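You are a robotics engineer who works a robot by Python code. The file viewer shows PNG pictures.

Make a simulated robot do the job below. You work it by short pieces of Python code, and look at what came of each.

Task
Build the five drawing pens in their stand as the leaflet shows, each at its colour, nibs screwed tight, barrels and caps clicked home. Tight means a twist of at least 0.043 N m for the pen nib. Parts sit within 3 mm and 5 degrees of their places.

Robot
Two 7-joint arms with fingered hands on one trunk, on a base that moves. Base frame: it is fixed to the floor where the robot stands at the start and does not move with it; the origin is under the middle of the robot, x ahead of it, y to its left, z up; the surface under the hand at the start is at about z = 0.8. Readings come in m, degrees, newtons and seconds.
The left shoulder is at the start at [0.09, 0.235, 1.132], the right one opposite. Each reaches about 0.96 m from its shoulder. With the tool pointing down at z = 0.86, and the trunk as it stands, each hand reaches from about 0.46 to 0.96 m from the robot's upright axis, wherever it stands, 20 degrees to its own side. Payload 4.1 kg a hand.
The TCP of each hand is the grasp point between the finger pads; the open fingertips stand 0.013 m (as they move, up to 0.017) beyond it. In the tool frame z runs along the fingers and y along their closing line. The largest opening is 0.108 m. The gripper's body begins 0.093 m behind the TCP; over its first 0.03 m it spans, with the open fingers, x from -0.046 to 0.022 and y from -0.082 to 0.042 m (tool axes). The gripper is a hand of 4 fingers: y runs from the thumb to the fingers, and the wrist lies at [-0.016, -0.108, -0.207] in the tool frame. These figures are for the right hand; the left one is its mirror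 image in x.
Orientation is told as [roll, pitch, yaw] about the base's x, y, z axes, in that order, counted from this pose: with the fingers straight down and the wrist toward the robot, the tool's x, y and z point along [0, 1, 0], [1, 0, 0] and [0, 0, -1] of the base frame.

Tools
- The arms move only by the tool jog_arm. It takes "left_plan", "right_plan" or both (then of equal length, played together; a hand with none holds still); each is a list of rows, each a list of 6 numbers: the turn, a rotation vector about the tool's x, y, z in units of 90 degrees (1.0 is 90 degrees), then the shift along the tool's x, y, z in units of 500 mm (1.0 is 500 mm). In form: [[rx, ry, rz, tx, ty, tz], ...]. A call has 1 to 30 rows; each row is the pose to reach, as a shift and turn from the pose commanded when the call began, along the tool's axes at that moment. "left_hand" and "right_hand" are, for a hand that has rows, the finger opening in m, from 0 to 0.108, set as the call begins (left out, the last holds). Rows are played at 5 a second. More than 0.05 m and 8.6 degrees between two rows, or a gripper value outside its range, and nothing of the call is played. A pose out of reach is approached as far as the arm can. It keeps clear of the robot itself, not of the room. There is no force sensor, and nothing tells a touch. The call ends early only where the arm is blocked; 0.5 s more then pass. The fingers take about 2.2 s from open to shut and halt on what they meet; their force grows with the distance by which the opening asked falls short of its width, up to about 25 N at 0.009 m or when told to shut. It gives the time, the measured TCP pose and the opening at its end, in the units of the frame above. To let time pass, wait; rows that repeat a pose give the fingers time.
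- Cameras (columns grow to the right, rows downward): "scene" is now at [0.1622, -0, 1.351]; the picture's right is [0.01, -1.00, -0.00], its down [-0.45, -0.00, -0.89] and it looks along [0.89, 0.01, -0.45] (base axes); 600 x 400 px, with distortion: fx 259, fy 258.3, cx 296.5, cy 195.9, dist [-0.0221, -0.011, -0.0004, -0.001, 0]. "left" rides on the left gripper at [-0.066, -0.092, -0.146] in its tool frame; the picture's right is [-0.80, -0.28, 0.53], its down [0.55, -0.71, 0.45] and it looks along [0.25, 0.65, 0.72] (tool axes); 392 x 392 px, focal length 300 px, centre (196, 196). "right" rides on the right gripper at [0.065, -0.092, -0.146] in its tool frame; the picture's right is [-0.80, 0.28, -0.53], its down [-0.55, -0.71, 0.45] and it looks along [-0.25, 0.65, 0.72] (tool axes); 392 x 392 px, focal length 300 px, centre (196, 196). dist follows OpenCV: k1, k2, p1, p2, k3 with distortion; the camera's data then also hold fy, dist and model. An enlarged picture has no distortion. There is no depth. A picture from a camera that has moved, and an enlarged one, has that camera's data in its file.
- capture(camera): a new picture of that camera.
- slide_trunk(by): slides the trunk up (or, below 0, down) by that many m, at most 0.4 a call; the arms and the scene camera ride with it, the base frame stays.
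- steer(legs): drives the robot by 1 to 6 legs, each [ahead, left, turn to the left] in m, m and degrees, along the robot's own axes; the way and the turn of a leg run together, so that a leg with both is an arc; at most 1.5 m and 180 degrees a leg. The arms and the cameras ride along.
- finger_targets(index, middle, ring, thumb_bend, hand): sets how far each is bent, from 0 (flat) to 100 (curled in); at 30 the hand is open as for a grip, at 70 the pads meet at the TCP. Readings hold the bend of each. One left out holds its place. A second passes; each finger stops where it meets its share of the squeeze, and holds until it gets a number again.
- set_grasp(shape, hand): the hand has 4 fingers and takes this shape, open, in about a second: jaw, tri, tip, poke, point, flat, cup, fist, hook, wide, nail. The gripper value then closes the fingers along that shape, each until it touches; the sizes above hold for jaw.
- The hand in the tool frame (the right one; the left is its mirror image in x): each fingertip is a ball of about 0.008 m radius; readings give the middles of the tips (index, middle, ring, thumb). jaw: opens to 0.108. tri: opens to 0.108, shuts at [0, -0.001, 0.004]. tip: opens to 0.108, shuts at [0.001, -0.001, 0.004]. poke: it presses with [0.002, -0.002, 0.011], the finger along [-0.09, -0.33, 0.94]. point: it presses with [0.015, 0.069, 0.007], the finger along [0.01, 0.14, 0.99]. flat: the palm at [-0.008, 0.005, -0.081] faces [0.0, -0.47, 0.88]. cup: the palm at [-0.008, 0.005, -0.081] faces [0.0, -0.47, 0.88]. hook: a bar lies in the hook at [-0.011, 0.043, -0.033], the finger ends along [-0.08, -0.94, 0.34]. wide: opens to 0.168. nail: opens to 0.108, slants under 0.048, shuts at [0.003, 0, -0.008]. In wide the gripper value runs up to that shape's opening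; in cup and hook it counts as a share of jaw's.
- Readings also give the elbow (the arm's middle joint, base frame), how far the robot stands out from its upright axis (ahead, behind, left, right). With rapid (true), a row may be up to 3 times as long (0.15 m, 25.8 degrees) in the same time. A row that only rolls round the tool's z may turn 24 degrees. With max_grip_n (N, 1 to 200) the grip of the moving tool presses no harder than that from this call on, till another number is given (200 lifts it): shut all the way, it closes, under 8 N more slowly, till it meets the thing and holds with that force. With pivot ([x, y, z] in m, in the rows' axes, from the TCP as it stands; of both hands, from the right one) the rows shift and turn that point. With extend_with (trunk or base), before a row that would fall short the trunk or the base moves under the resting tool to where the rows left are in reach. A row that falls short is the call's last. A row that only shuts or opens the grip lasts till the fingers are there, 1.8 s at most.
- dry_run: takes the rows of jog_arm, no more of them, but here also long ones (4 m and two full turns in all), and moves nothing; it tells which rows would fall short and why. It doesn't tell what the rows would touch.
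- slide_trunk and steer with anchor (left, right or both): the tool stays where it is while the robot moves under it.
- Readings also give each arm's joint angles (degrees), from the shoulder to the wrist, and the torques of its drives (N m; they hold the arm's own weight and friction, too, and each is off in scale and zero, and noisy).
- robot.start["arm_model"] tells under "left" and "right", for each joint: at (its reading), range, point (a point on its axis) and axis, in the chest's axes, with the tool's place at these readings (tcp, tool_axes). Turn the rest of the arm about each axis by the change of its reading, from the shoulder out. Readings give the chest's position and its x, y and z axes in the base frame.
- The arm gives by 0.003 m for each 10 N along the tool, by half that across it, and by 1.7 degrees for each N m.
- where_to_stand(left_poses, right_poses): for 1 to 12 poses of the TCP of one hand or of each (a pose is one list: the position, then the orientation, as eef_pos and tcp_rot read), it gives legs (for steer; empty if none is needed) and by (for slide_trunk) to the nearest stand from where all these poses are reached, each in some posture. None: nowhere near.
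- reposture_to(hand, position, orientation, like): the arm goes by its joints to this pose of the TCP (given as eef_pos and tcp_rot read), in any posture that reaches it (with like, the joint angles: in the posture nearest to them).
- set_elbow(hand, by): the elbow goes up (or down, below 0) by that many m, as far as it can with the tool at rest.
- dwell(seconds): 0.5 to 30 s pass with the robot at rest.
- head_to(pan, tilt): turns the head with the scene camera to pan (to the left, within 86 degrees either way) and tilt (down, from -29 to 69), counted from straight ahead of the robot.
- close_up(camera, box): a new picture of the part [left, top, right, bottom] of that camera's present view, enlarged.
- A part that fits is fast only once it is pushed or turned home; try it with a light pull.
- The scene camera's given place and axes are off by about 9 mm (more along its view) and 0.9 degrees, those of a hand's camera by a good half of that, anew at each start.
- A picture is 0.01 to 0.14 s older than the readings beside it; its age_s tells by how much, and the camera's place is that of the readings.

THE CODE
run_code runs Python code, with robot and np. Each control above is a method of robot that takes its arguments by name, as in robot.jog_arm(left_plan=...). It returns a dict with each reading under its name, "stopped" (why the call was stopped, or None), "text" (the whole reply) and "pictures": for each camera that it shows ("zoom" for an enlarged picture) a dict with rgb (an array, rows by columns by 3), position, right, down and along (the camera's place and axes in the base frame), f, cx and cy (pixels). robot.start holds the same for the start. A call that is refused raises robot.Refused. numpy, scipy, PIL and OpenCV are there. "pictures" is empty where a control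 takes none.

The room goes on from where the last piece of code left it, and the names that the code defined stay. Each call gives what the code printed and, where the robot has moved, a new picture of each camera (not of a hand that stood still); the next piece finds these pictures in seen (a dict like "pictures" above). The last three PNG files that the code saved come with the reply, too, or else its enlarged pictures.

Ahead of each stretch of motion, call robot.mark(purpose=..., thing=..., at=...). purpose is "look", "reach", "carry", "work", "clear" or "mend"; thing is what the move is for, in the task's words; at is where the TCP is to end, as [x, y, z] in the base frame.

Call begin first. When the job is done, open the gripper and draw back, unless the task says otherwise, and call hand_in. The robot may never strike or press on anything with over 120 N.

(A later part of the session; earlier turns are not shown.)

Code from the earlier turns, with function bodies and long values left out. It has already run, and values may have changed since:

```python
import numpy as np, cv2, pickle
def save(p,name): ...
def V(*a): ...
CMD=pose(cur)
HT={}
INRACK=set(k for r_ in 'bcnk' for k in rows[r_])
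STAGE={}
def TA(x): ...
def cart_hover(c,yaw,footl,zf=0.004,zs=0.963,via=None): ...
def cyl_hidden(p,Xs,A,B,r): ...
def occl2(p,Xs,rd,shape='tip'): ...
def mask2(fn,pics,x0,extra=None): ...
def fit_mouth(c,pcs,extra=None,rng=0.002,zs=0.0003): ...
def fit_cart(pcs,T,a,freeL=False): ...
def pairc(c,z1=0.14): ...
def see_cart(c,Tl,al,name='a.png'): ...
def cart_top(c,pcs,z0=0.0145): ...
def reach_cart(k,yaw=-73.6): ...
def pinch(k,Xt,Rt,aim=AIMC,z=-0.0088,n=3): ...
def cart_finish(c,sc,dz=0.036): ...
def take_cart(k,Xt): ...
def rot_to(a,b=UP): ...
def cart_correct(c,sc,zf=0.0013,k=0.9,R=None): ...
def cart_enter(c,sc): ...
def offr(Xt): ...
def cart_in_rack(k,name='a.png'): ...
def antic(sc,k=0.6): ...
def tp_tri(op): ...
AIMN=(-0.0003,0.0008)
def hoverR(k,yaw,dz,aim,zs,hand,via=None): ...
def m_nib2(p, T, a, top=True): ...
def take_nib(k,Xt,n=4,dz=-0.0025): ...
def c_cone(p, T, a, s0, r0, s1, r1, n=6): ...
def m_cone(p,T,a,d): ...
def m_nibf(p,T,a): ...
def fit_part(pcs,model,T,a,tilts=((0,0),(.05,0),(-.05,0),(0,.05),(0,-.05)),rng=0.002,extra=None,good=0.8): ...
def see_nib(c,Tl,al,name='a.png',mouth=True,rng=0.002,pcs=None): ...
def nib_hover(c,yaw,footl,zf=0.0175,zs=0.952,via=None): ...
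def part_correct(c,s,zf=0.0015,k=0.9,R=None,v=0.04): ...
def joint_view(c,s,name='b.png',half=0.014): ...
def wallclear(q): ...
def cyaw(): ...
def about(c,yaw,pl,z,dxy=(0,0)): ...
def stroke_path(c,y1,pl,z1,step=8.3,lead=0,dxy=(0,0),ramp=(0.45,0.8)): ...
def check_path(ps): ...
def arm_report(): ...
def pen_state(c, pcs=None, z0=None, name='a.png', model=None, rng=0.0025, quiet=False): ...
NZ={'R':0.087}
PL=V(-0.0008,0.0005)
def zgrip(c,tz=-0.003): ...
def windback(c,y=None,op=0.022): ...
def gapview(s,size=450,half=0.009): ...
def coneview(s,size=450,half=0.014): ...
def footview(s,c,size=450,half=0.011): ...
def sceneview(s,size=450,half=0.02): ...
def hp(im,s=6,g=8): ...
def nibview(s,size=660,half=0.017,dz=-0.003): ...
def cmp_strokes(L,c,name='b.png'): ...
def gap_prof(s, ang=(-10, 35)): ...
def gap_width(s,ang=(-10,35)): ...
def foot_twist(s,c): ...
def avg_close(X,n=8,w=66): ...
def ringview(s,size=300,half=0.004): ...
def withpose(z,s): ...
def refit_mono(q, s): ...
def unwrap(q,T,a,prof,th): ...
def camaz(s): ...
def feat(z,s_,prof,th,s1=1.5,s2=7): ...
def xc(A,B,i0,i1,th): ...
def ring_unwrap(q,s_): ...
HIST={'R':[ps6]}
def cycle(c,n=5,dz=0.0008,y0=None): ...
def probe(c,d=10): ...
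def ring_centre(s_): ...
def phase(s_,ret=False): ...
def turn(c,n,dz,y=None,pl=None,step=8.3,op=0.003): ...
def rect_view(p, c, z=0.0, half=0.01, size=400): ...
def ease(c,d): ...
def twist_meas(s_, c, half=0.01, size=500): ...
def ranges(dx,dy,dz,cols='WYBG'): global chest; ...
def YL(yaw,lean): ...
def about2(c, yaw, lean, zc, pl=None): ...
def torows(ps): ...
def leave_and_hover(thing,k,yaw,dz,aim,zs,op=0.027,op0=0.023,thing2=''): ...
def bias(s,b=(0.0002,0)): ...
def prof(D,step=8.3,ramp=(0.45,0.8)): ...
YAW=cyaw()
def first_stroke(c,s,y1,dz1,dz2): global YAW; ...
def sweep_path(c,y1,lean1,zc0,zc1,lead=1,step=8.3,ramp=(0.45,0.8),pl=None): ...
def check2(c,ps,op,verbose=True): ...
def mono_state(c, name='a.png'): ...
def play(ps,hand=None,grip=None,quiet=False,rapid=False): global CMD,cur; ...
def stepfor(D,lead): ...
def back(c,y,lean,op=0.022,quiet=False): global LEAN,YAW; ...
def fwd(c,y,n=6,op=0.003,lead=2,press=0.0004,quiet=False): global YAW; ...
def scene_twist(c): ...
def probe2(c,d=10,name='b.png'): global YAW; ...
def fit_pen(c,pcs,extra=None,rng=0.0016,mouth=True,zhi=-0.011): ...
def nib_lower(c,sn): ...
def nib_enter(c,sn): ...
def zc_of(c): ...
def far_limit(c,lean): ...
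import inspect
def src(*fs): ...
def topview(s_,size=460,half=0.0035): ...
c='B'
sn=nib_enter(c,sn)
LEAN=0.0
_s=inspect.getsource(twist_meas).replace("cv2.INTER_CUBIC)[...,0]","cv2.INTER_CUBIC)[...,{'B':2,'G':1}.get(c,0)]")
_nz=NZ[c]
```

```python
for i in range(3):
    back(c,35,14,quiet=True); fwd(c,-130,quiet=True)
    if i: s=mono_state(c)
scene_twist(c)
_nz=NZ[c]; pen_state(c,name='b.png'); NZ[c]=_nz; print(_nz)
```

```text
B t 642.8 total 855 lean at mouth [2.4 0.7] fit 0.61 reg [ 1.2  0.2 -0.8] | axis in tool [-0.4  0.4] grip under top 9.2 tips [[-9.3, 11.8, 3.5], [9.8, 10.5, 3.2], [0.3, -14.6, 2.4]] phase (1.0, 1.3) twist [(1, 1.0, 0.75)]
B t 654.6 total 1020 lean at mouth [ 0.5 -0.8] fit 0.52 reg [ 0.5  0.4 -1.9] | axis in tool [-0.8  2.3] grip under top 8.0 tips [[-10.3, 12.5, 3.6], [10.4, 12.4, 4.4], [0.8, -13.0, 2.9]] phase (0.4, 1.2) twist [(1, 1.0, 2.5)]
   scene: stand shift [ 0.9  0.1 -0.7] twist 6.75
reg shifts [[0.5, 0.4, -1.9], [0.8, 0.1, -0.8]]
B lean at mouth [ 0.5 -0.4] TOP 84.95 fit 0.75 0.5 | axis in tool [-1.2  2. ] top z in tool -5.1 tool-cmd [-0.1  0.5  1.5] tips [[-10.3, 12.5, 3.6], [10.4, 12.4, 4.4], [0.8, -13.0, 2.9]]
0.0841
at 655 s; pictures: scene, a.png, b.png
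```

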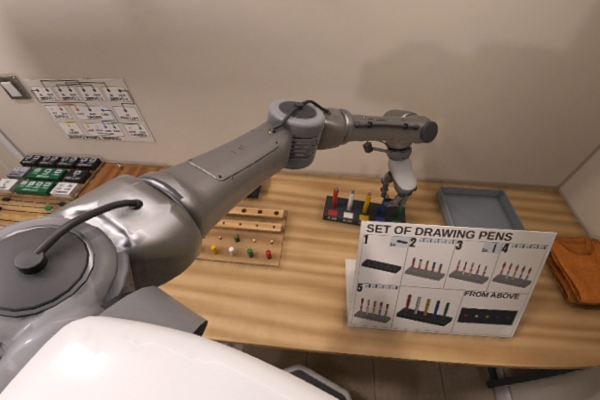

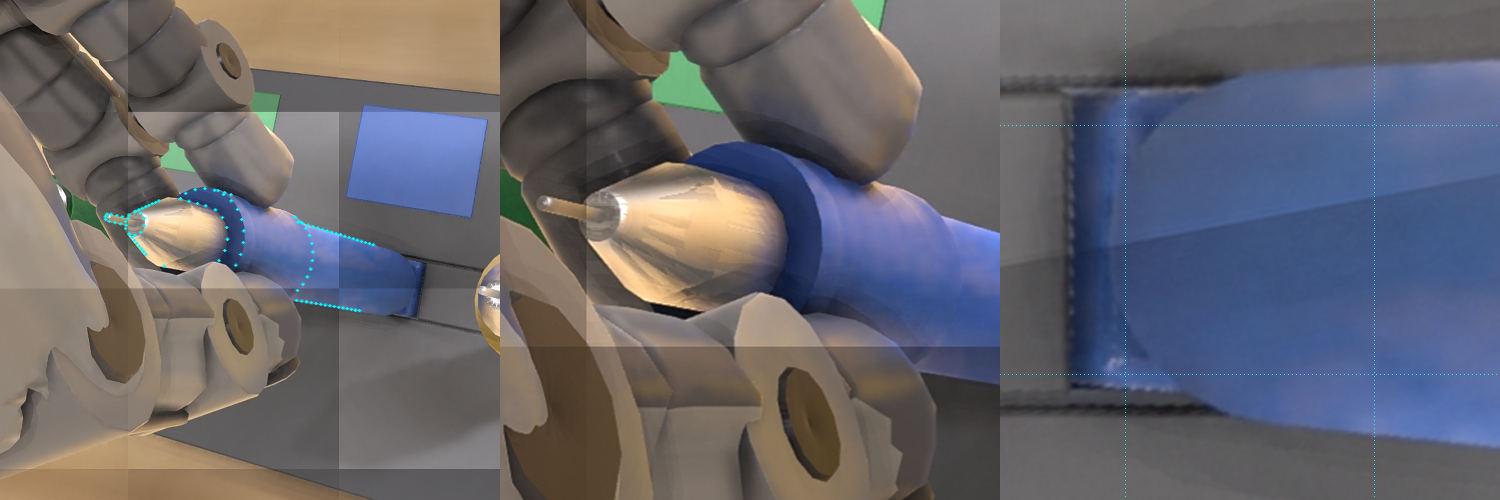

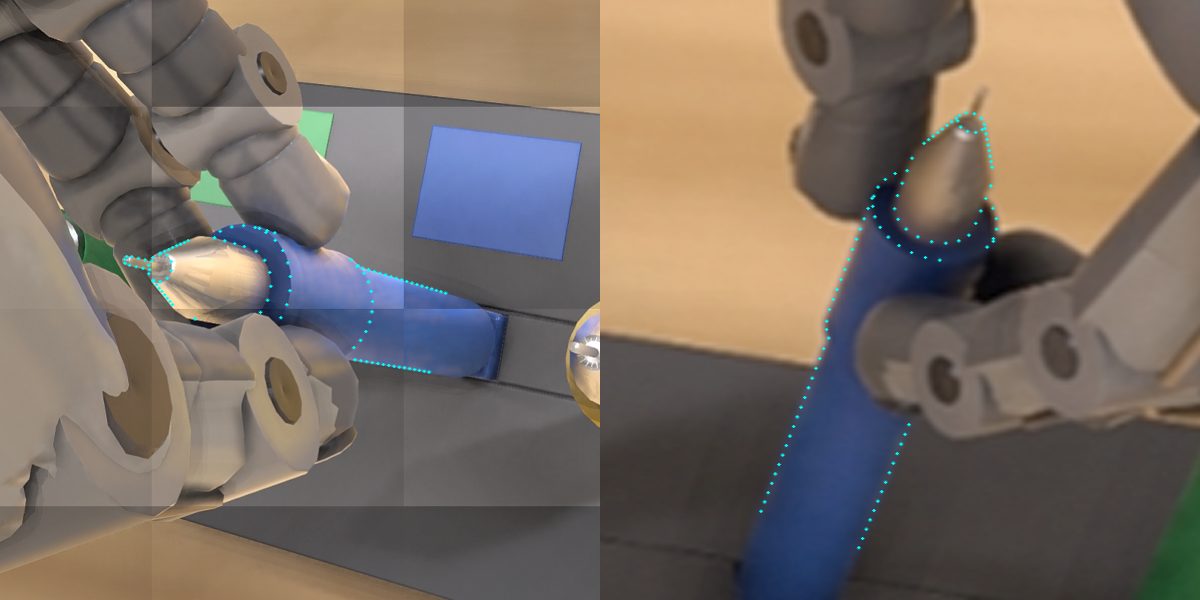

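```python
back(c,35,15,quiet=True); fwd(c,-112,n=9,op=0.0,quiet=True); s=mono_state(c); probe2(c,10)
save(np.hstack([topview(s_) for s_ in HIST[c][-2:]]),'c.png')
```

```text
B t 665.7 total 1167 lean at mouth [-1.3  1. ] fit 0.57 reg [ 0.9 -0.5 -0.8] | axis in tool [-3.9  0.1] grip under top 9.4 tips [[-9.5, 12.9, 4.3], [9.8, 3.9, 3.3], [0.4, -14.4, 3.2]] phase (20.5, 1.4) twist [(1, 0.95, 6.0)]
B t 666.6 total 1177 lean at mouth [-1.6  1.3] fit 0.57 reg [ 1.2 -0.4 -1. ] | axis in tool [-4.2  0.1] grip under top 9.3 tips [[-8.7, 12.1, 5.1], [9.3, 2.6, 2.7], [0.4, -14.4, 3.2]] phase (8.6, 3.1) twist [(1, 0.99, 6.75)]
   PROBE hand 10, nib 11.9  (phase (20.5, 1.4)->(8.6, 3.1))
at 667 s; pictures: scene, left, a.png, b.png, c.png
```

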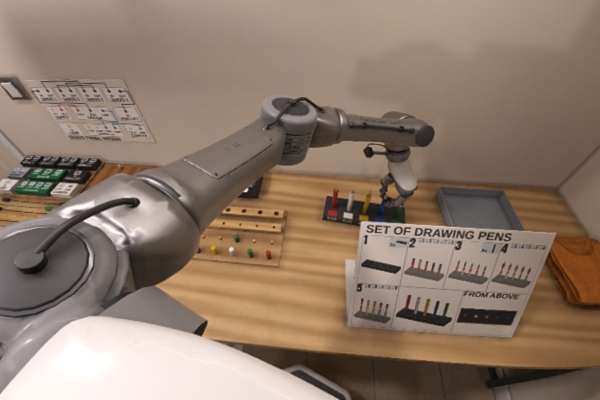

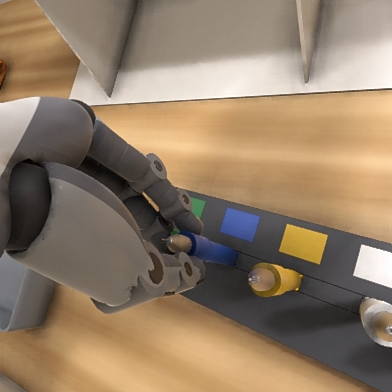

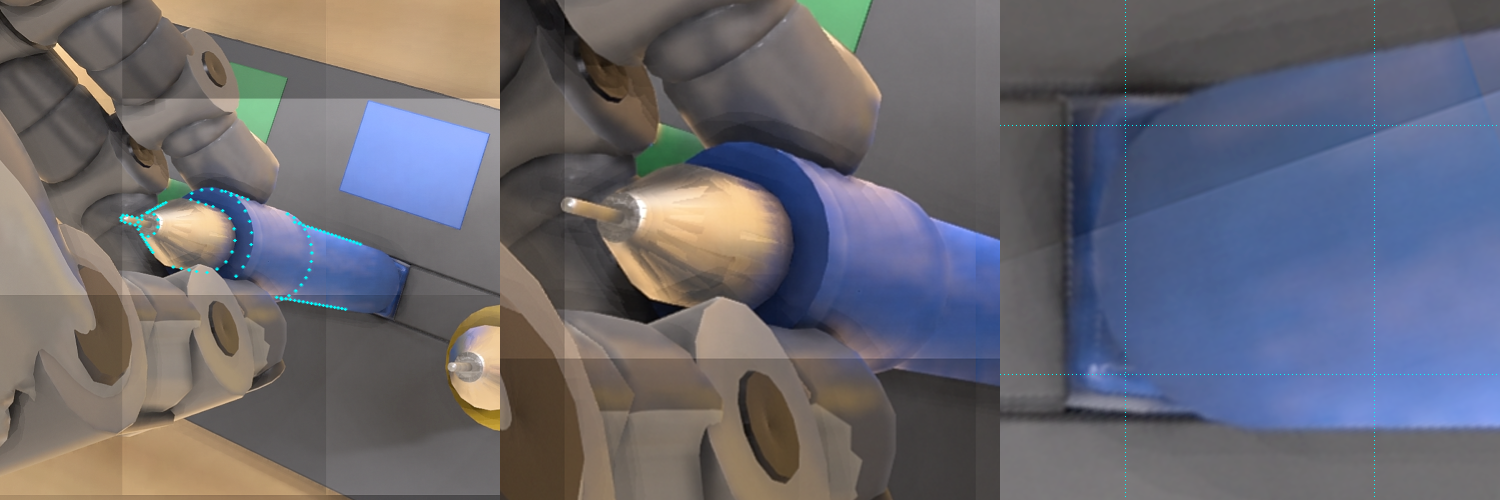

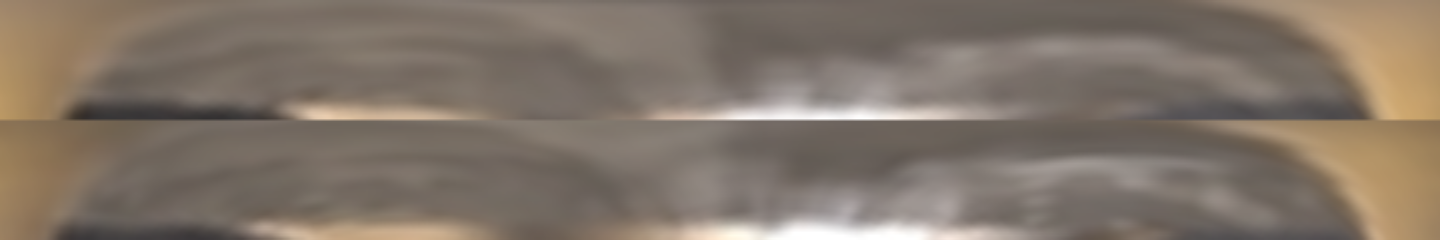

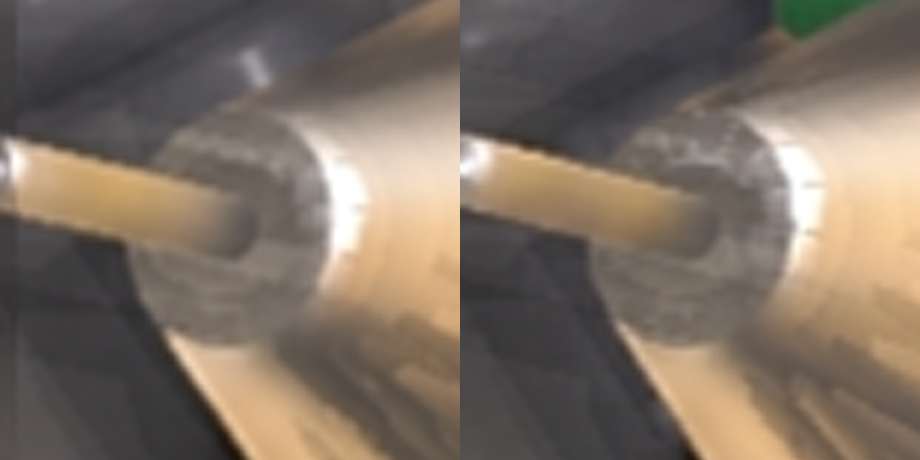

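```python
back(c,-85,15,quiet=True); fwd(c,-122,n=9,op=0.0,quiet=True); s=mono_state(c)
save(np.hstack([topview(s_) for s_ in HIST[c][-3:]]),'c.png')
```

```text
B t 671.9 total 1214 lean at mouth [-1.4  0.9] fit 0.63 reg [ 0.6  0.2 -1.4] | axis in tool [-3.7  0.5] grip under top 9.0 tips [[-9.1, 13.1, 4.8], [8.6, 5.1, 2.8], [0.3, -14.2, 2.8]] phase (5.7, 2.8) twist [(1, 0.99, 6.5)]
at 672 s; pictures: scene, a.png, c.png
```

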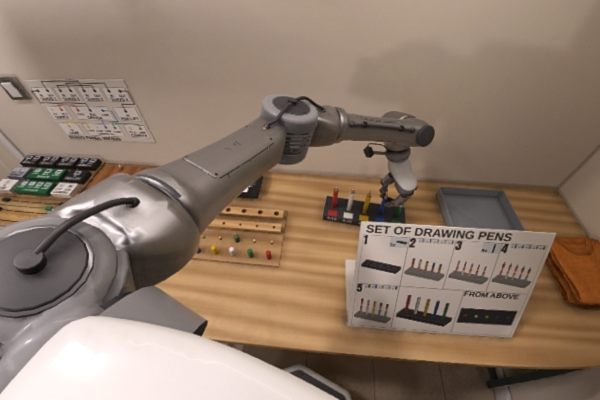

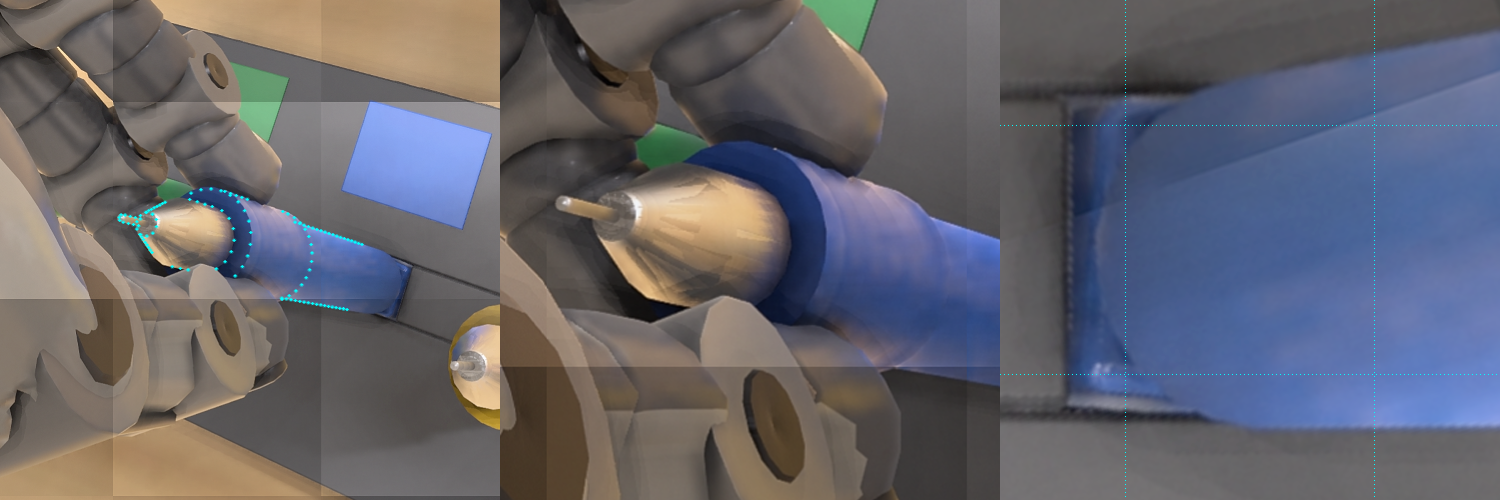

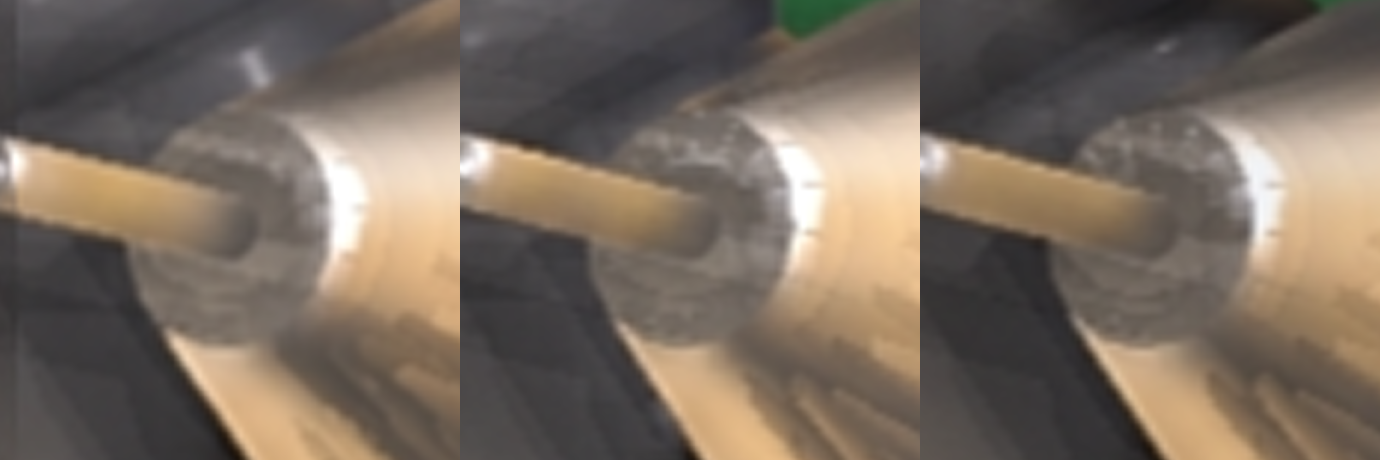

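```python
PL0=np.array(PL,float).copy();print(PL0)
PL=PL0+np.array([0.0028,0.0])
back(c,-85,15,quiet=True); fwd(c,-122,n=9,op=0.0,quiet=True); s=mono_state(c)
save(np.hstack([topview(s_) for s_ in HIST[c][-3:]]),'c.png')
```

```text
[-0.0008  0.0005]
B t 677.4 total 1251 lean at mouth [-2.   0.8] fit 0.53 reg [ 0.5  0.2 -1.1] | axis in tool [-1.3  1.5] grip under top 8.5 tips [[-9.8, 12.3, 4.1], [9.9, 9.6, 3.7], [0.0, -13.0, 3.3]] phase (11.5, 1.6) twist [(1, 0.99, 5.5)]
at 677 s; pictures: scene, left, a.png, c.png
```

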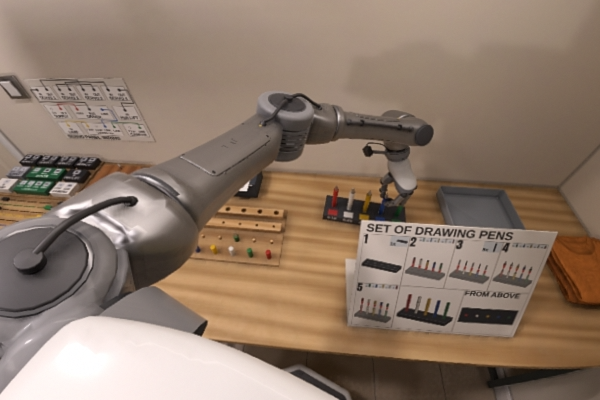

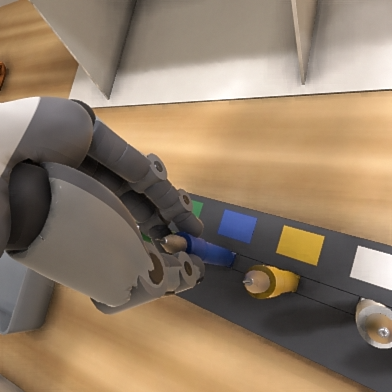

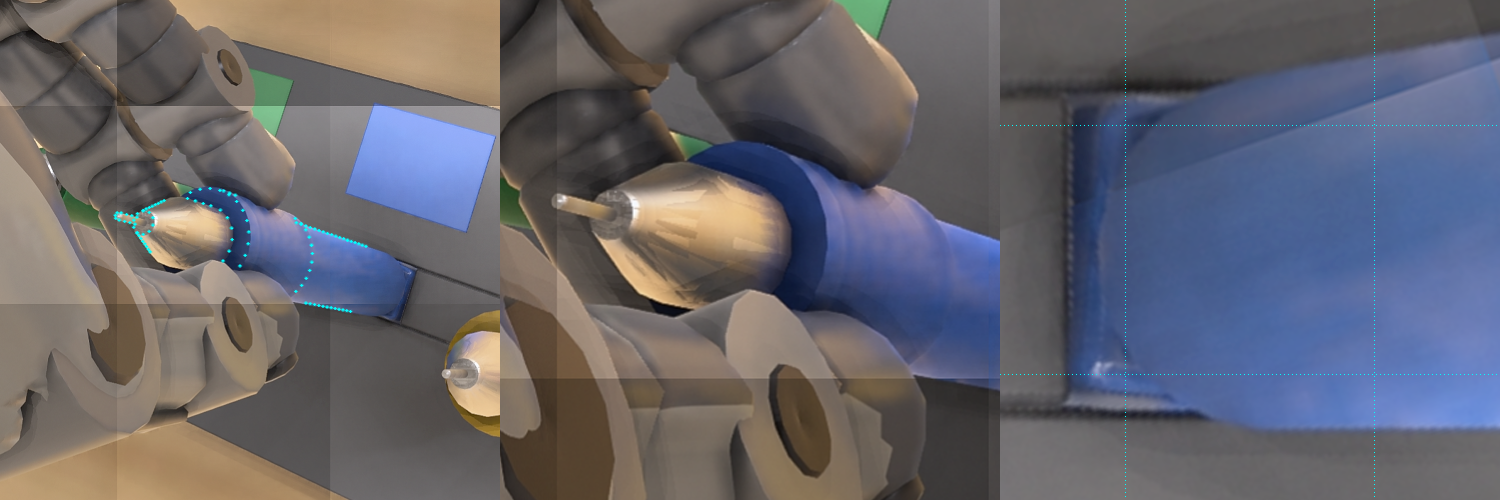

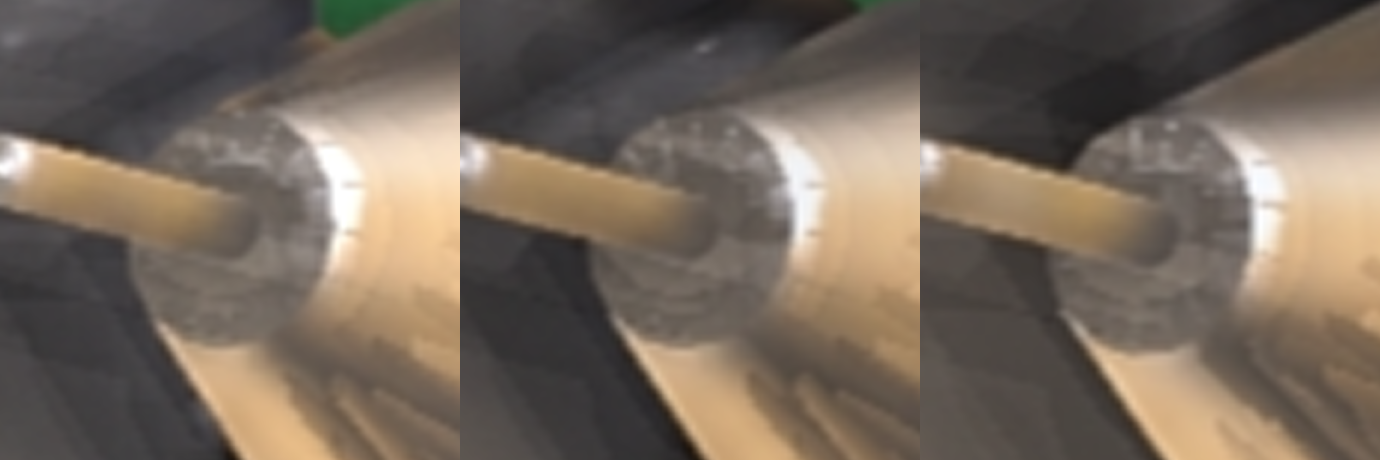

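```python
probe2(c,11)
save(np.hstack([topview(s_) for s_ in HIST[c][-3:]]),'c.png')
```

```text
B t 678.3 total 1262 lean at mouth [-2.1  1.7] fit 0.59 reg [ 0.9 -0.4 -1.5] | axis in tool [-1.5  1.5] grip under top 8.5 tips [[-8.6, 11.9, 5.2], [10.0, 9.6, 2.5], [0.0, -13.0, 3.3]] phase (19.0, 1.9) twist [(1, 1.0, 5.75)]
   PROBE hand 11, nib -7.5  (phase (11.5, 1.6)->(19.0, 1.9))
at 678 s; pictures: scene, left, a.png, b.png, c.png
```

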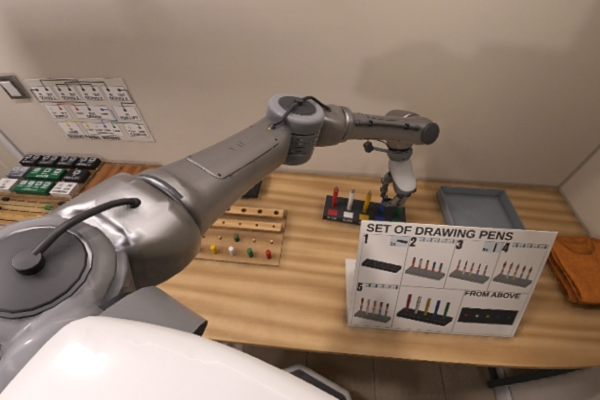

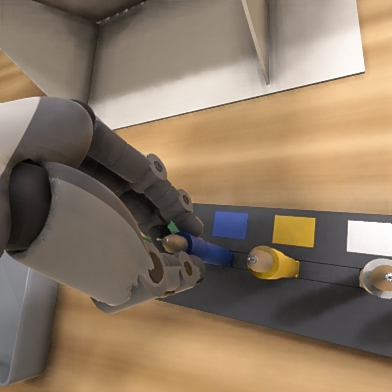

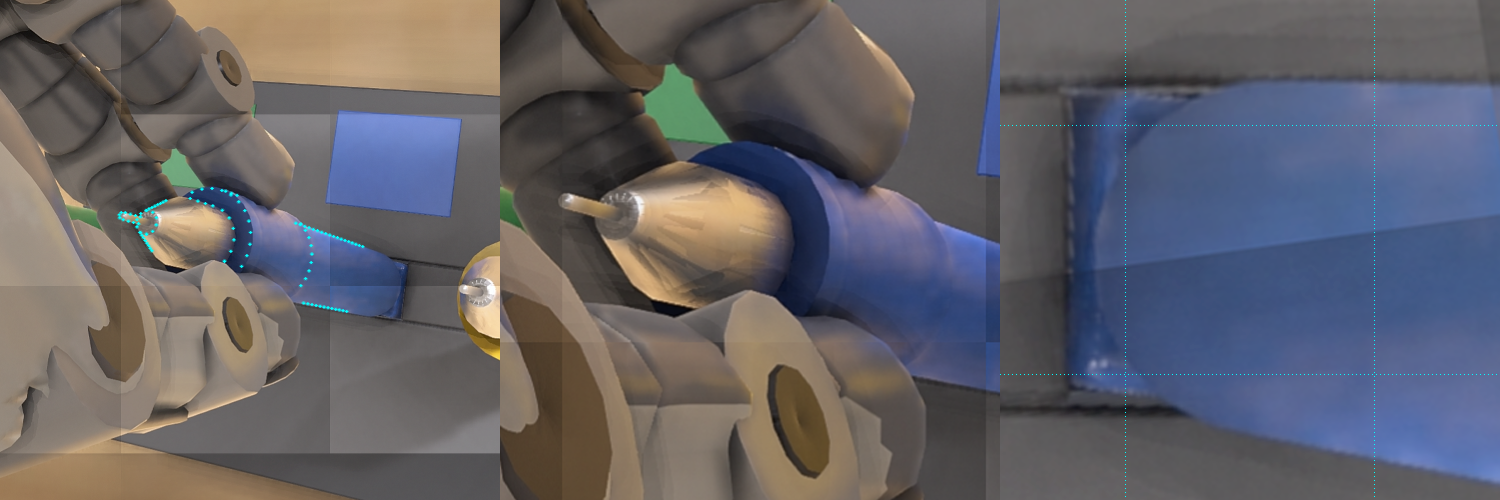

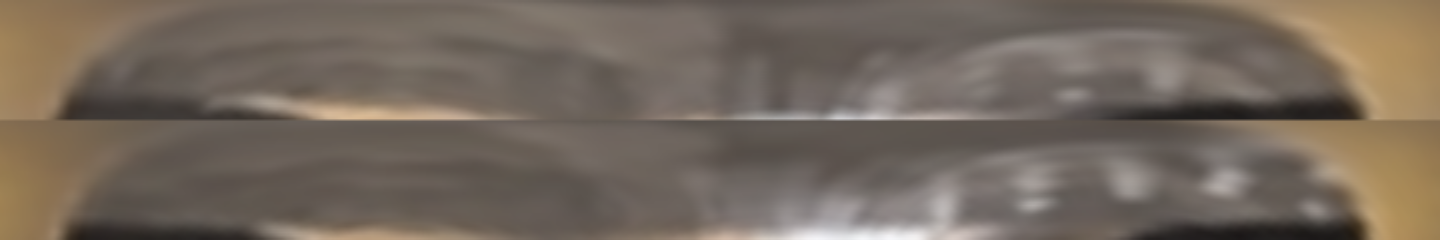

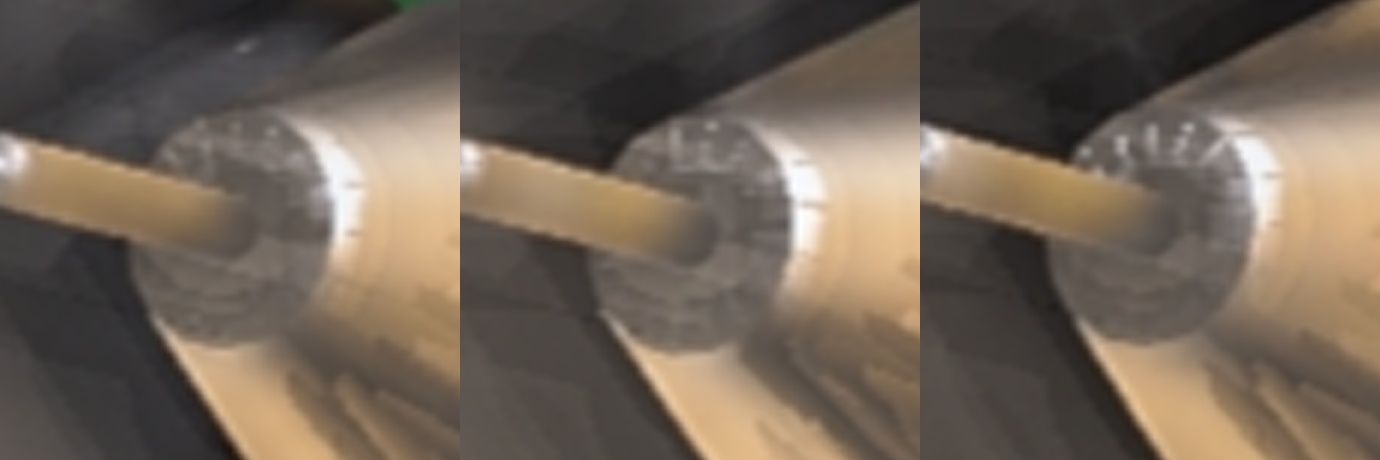

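```python
PL=PL0.copy()
probe2(c,-19)
save(np.hstack([topview(s_) for s_ in HIST[c][-3:]]),'c.png')
STAGE[c]='n';HT[c]=0.105;print(YAW,LEAN)
_nz=NZ[c]; pen_state(c,name='b.png'); NZ[c]=_nz
```

```text
B t 679.4 total 1243 lean at mouth [-0.2 -0. ] fit 0.67 reg [ 0.4 -0.3 -0.9] | axis in tool [-1.4  1.1] grip under top 9.2 tips [[-10.4, 12.1, 3.9], [9.9, 11.5, 2.7], [0.0, -13.0, 3.3]] phase (17.8, 2.3) twist [(1, 0.97, 3.25)]
   PROBE hand -19, nib 1.2  (phase (19.0, 1.9)->(17.8, 2.3))
-114 15
reg shifts [[0.4, -0.3, -0.9], [0.9, 0.1, -0.7]]
B lean at mouth [-0.2  0.1] TOP 84.2 fit 0.79 0.49 | axis in tool [-1.5  1. ] top z in tool -5.4 tool-cmd [-1.3  0.3  0.5] tips [[-10.4, 12.1, 3.9], [9.9, 11.5, 2.7], [0.0, -13.0, 3.3]]
at 679 s; pictures: scene, left, a.png, c.png, b.png
```

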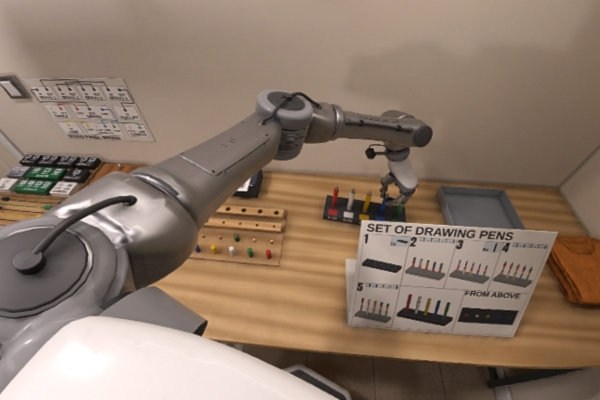

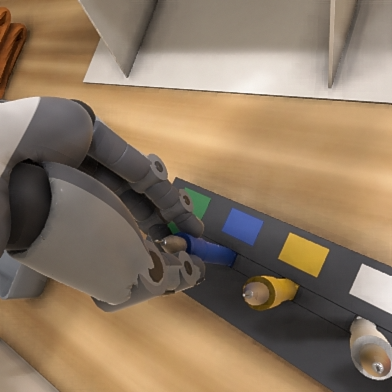

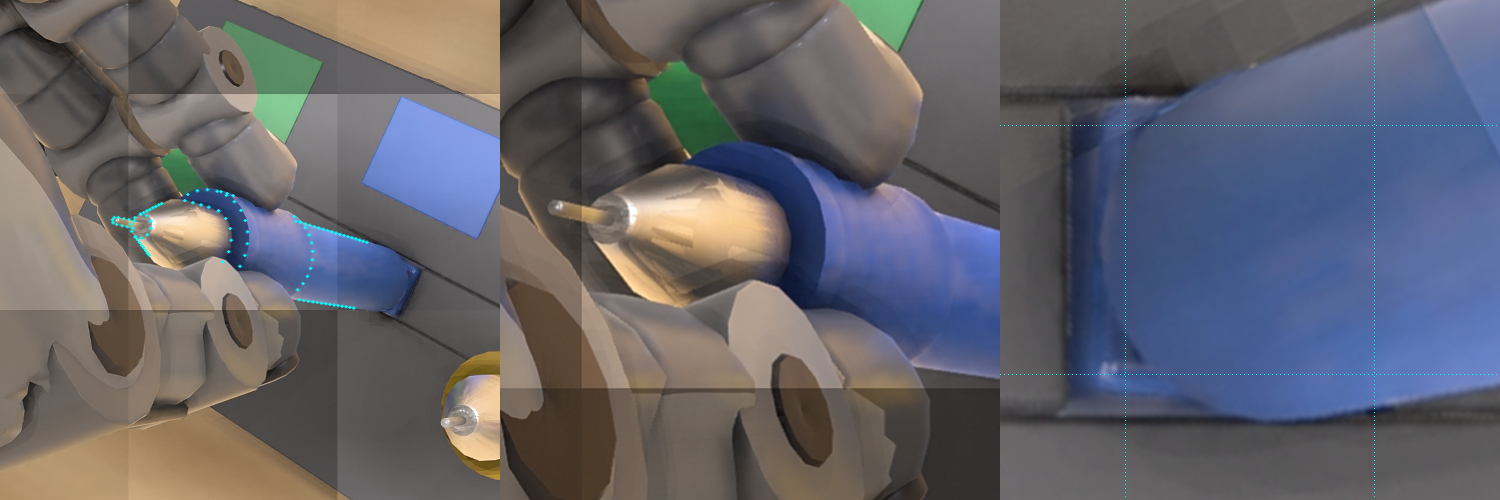

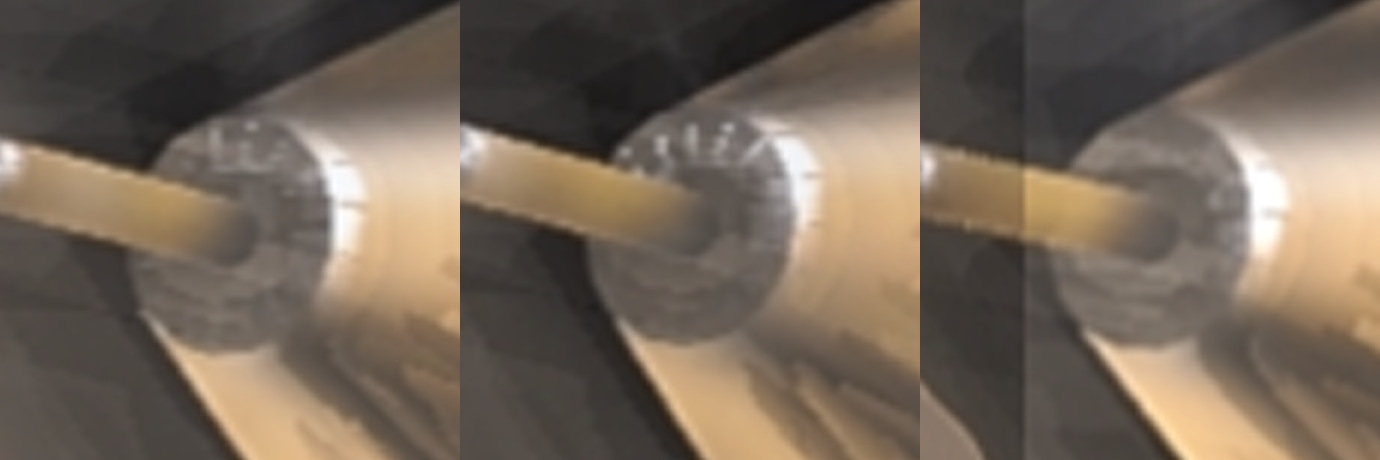

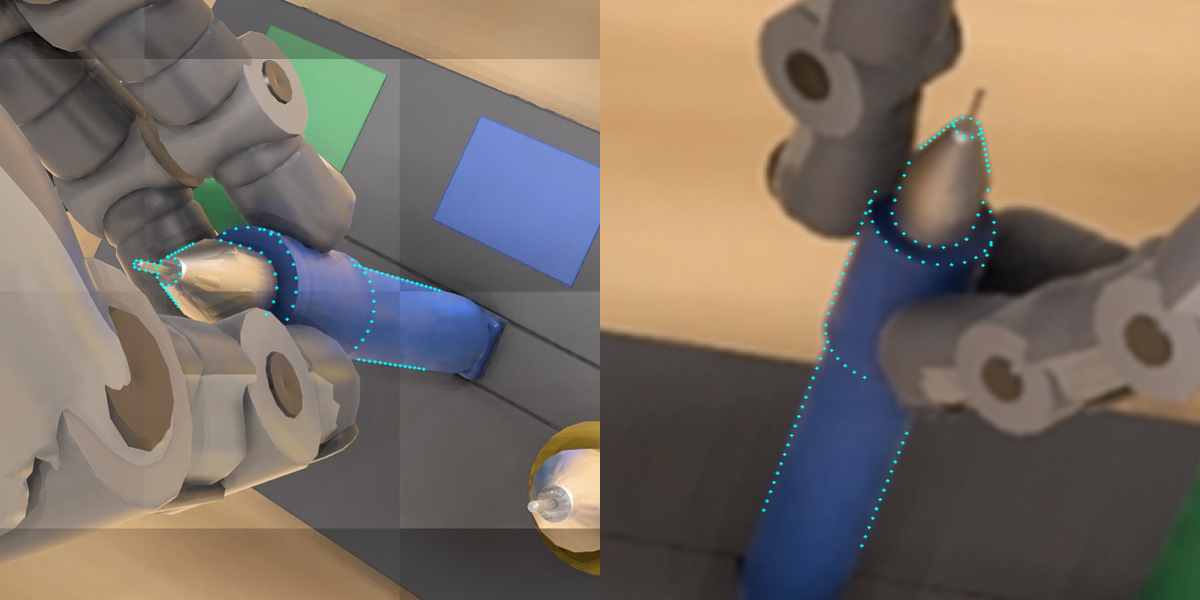

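```python
Xt,Rt,q=leave_and_hover('blue nib','nG',-65,0.036,AIMN,0.965,thing2='green nib')
```

```text
room on the way out 14.0
t 686.2 cmd [0.7034 0.0181 0.8705] err mm [1.  1.8 0.9] rot [-0.2, 0.0, -65.0] open 0.0252 q [50, 92, -96, 121, 105, -11, -47]  
regR 204 0.71 0.83 shift [ 0.3  0.9 -0. ] turn [0.04 0.66 0.04]
nG in tool [-3.3  1.1 37.7] tool-cmd [0.5 0.7 1.7] rpy [  0.39  -0.36 -65.07] tips [[-9.6, 21.3, 5.1], [1.1, -22.2, 2.2]]
at 686 s; pictures: scene, left, a.png
```

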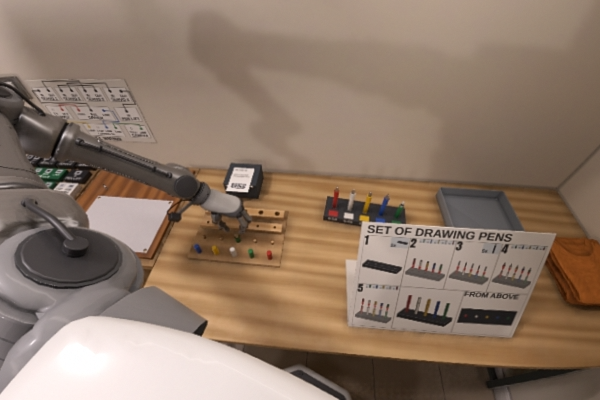

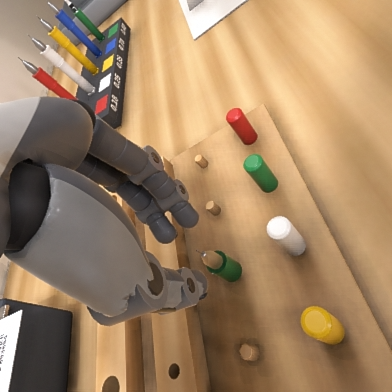

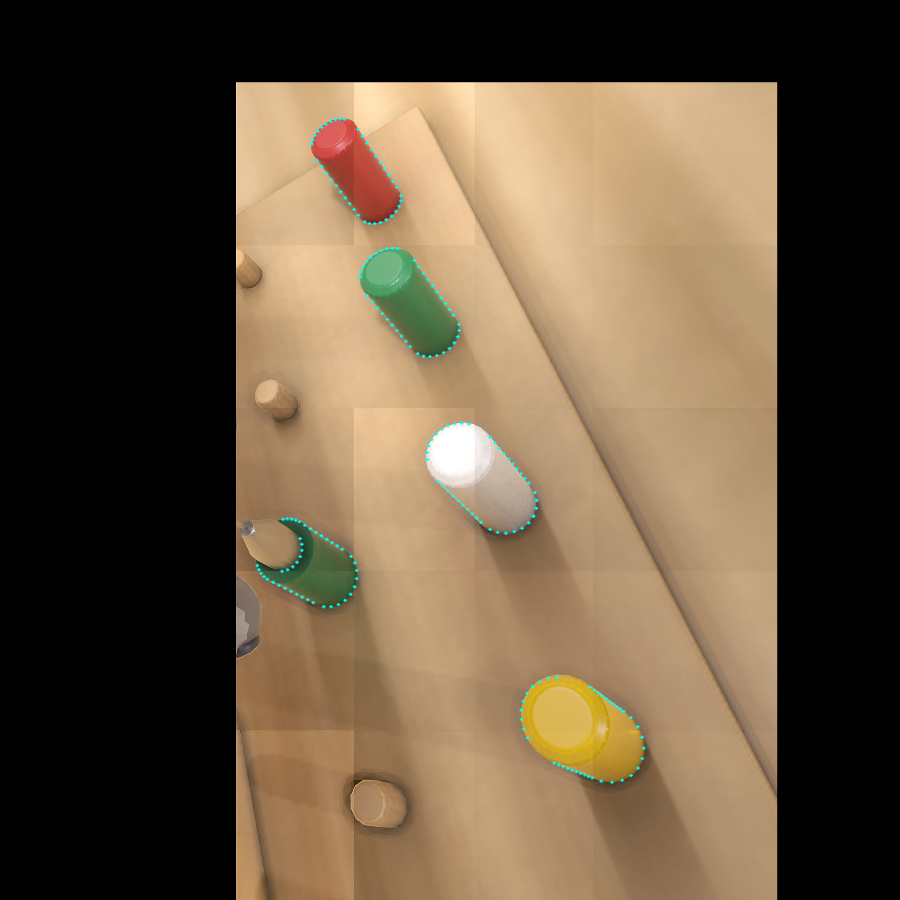

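```python
Tl=take_nib('nG',Xt)
```

```text
t 687.3 cmd [0.7028 0.0176 0.8309] err mm [ 0.3  0.5 -0.3] rot [-0.2, 0.0, -65.1] open 0.0252 q [48, 87, -98, 116, 106, -8, -49]  
regR 203 0.72 0.73 shift [-0.5  1.6  0.2] turn [0.05 0.63 0.04]
nG in tool [-1.1 -0.1 -3.3] tool-cmd [-0.  -1.   0.3] rpy [  0.32  -0.29 -65.1 ] tips [[-9.6, 21.3, 5.1], [1.1, -22.2, 2.2]]
t 688.8 cmd [0.702  0.0179 0.8315] err mm [-0.7  1.6 -0.1] rot [-0.1, 0.0, -65.1] open 0.0056 q [47, 87, -97, 116, 106, -8, -49]  
held? tips [[-10.5, 10.8, 5.0], [8.5, 8.6, 4.6], [-0.2, -14.6, 2.9]] open 0.0056
regR 160 0.71 0.53 shift [-0.9  1.1 -0.1] turn [0.08 0.18 0.01]
nib in tool [-1.3  1.4 -3.2]
at 689 s; pictures: scene, left, c.png, a.png
```

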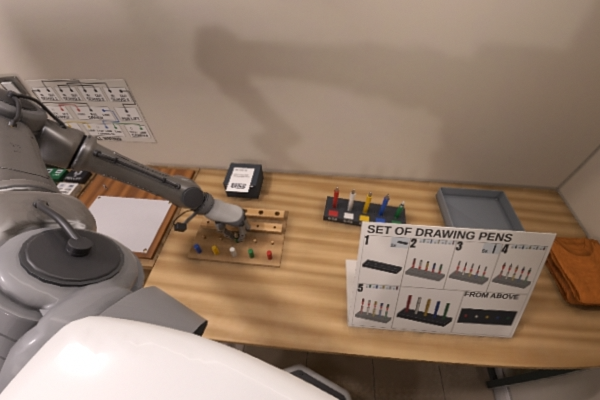

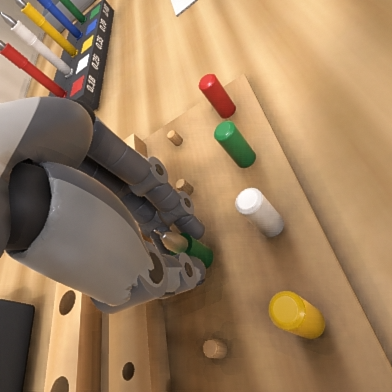

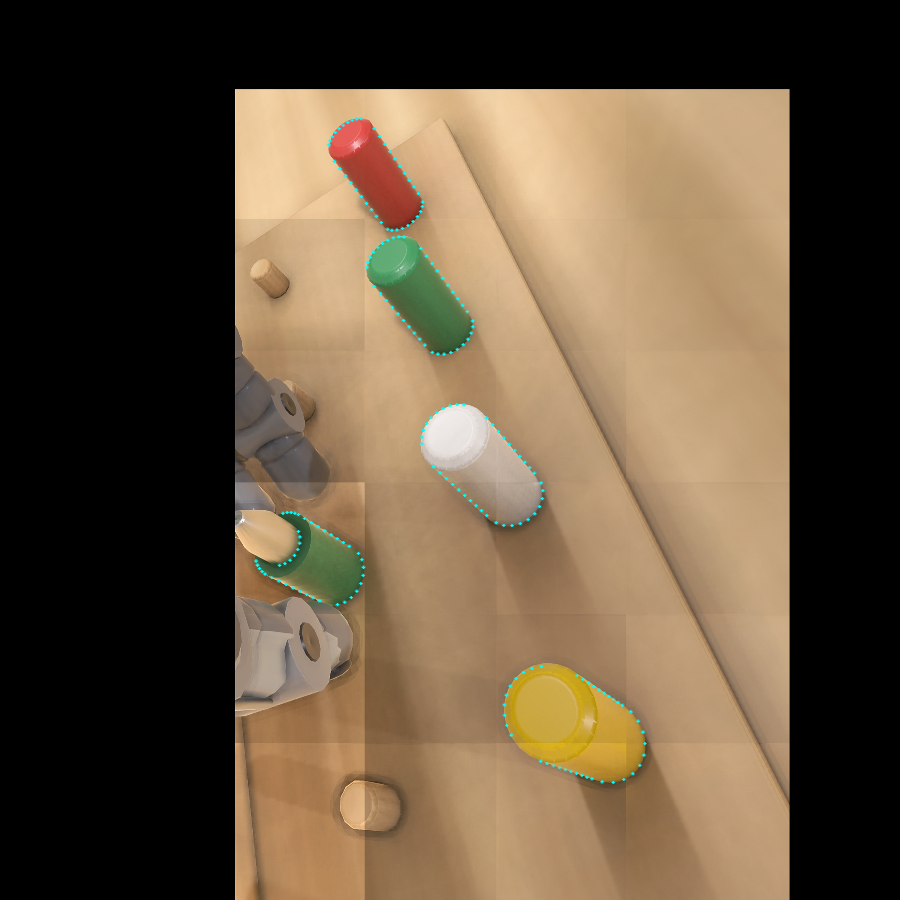

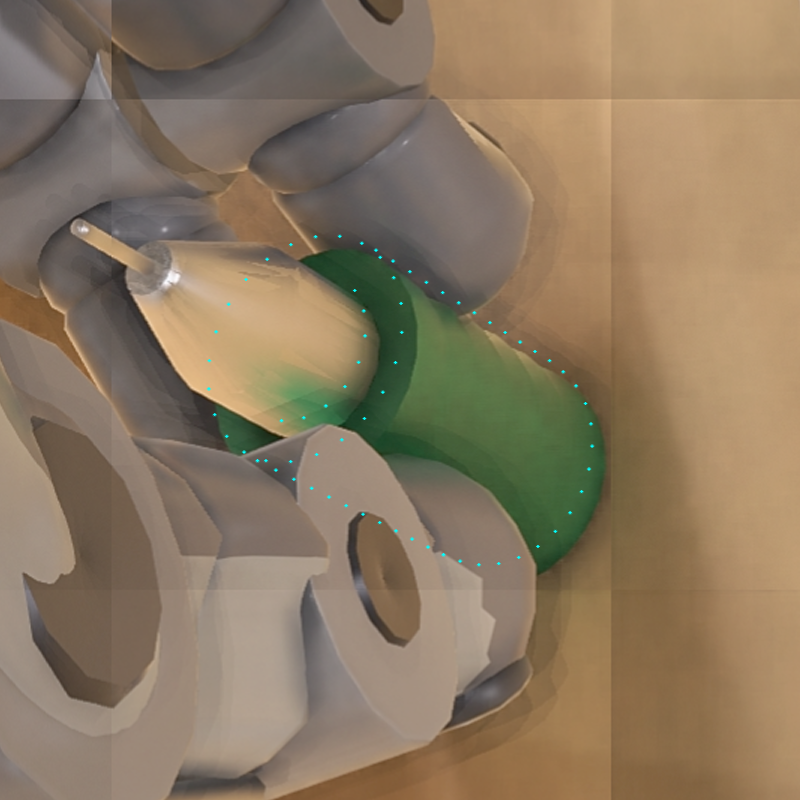

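```python
INRACK.discard('nG');c='G'
nib_hover(c,-75,V(-0.0008,-0.0003,Tl[2]+0.0252),zf=0.0165,zs=0.968)
sn=see_nib(c,V(-0.0008,0.0,Tl[2]),V(0,0,-1))
```

```text
t 694.3 cmd [ 0.9708 -0.4375  0.9343] err mm [-2.7 -1.1 -1.3] rot [0.0, 0.2, -74.8] open 0.0069 q [76, 29, -87, 75, 94, -35, -14]  
reg shifts [[0.3, 0.8, -1.2], [0.7, 0.2, -0.7]]
nib fit 0.78 0.37 tilt [-1.4 -4.2] top in tool [-1.4  0.2 -3.3] foot [-0.3 -1.3 21.6] tool-cmd [-2.7 -1.3 -0.2]
mouth-hole [ 0.4 -0.7 67.3] 0.87 FOOT-MOUTH [-0.86  0.08 15.55] tips [[-10.5, 10.8, 5.0], [9.9, 9.3, 4.4], [-0.2, -14.6, 2.9]]
at 694 s; pictures: scene, left, a.png
```

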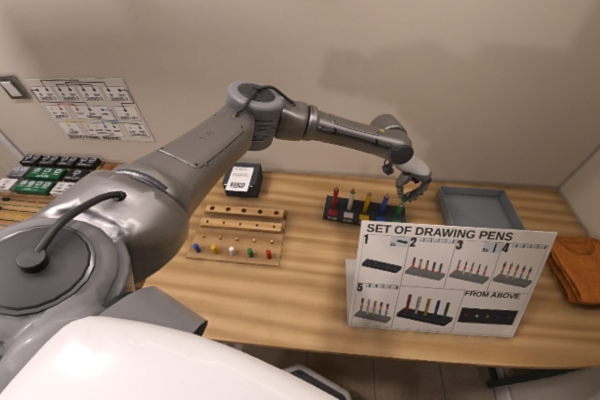

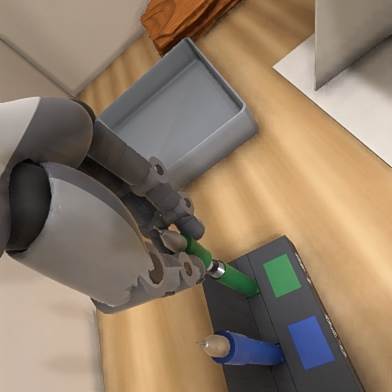

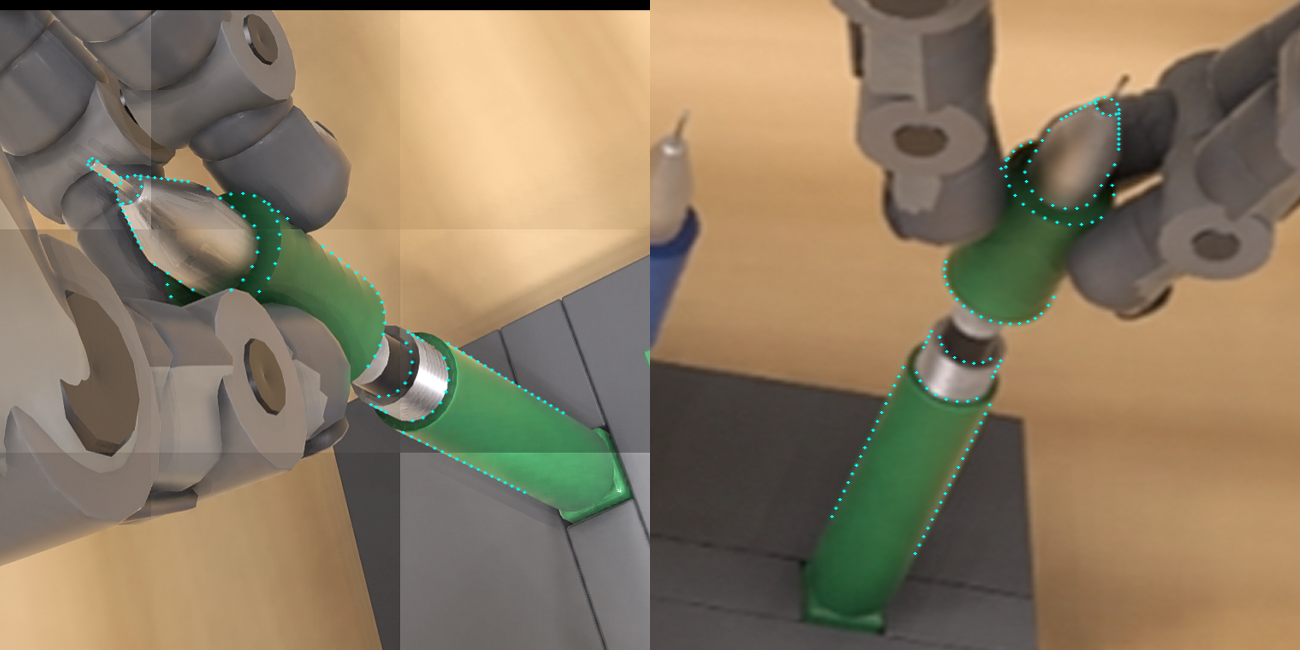

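```python
sn=nib_lower(c,sn)
```

```text
t 695.8 cmd [ 0.9718 -0.4365  0.9204] err mm [-0.3  0.6  0.1] rot [-2.3, -3.6, -74.8] open 0.0052 q [73, 29, -83, 72, 98, -35, -22]  
reg shifts [[0.2, 0.5, -0.5], [0.8, 0.2, -0.7]]
nib fit 0.83 0.42 tilt [1.1 1.2] top in tool [-1.4  0.2 -2.8] foot [-1.  -1.  22.2] tool-cmd [-1.   0.  -0.1]
mouth-hole [ 0.4 -0.6 67.3] 0.99 FOOT-MOUTH [0.7  0.31 1.12] tips [[-10.5, 10.8, 5.0], [9.4, 9.6, 5.2], [-0.2, -14.6, 2.9]]
at 696 s; pictures: scene, left, a.png
```

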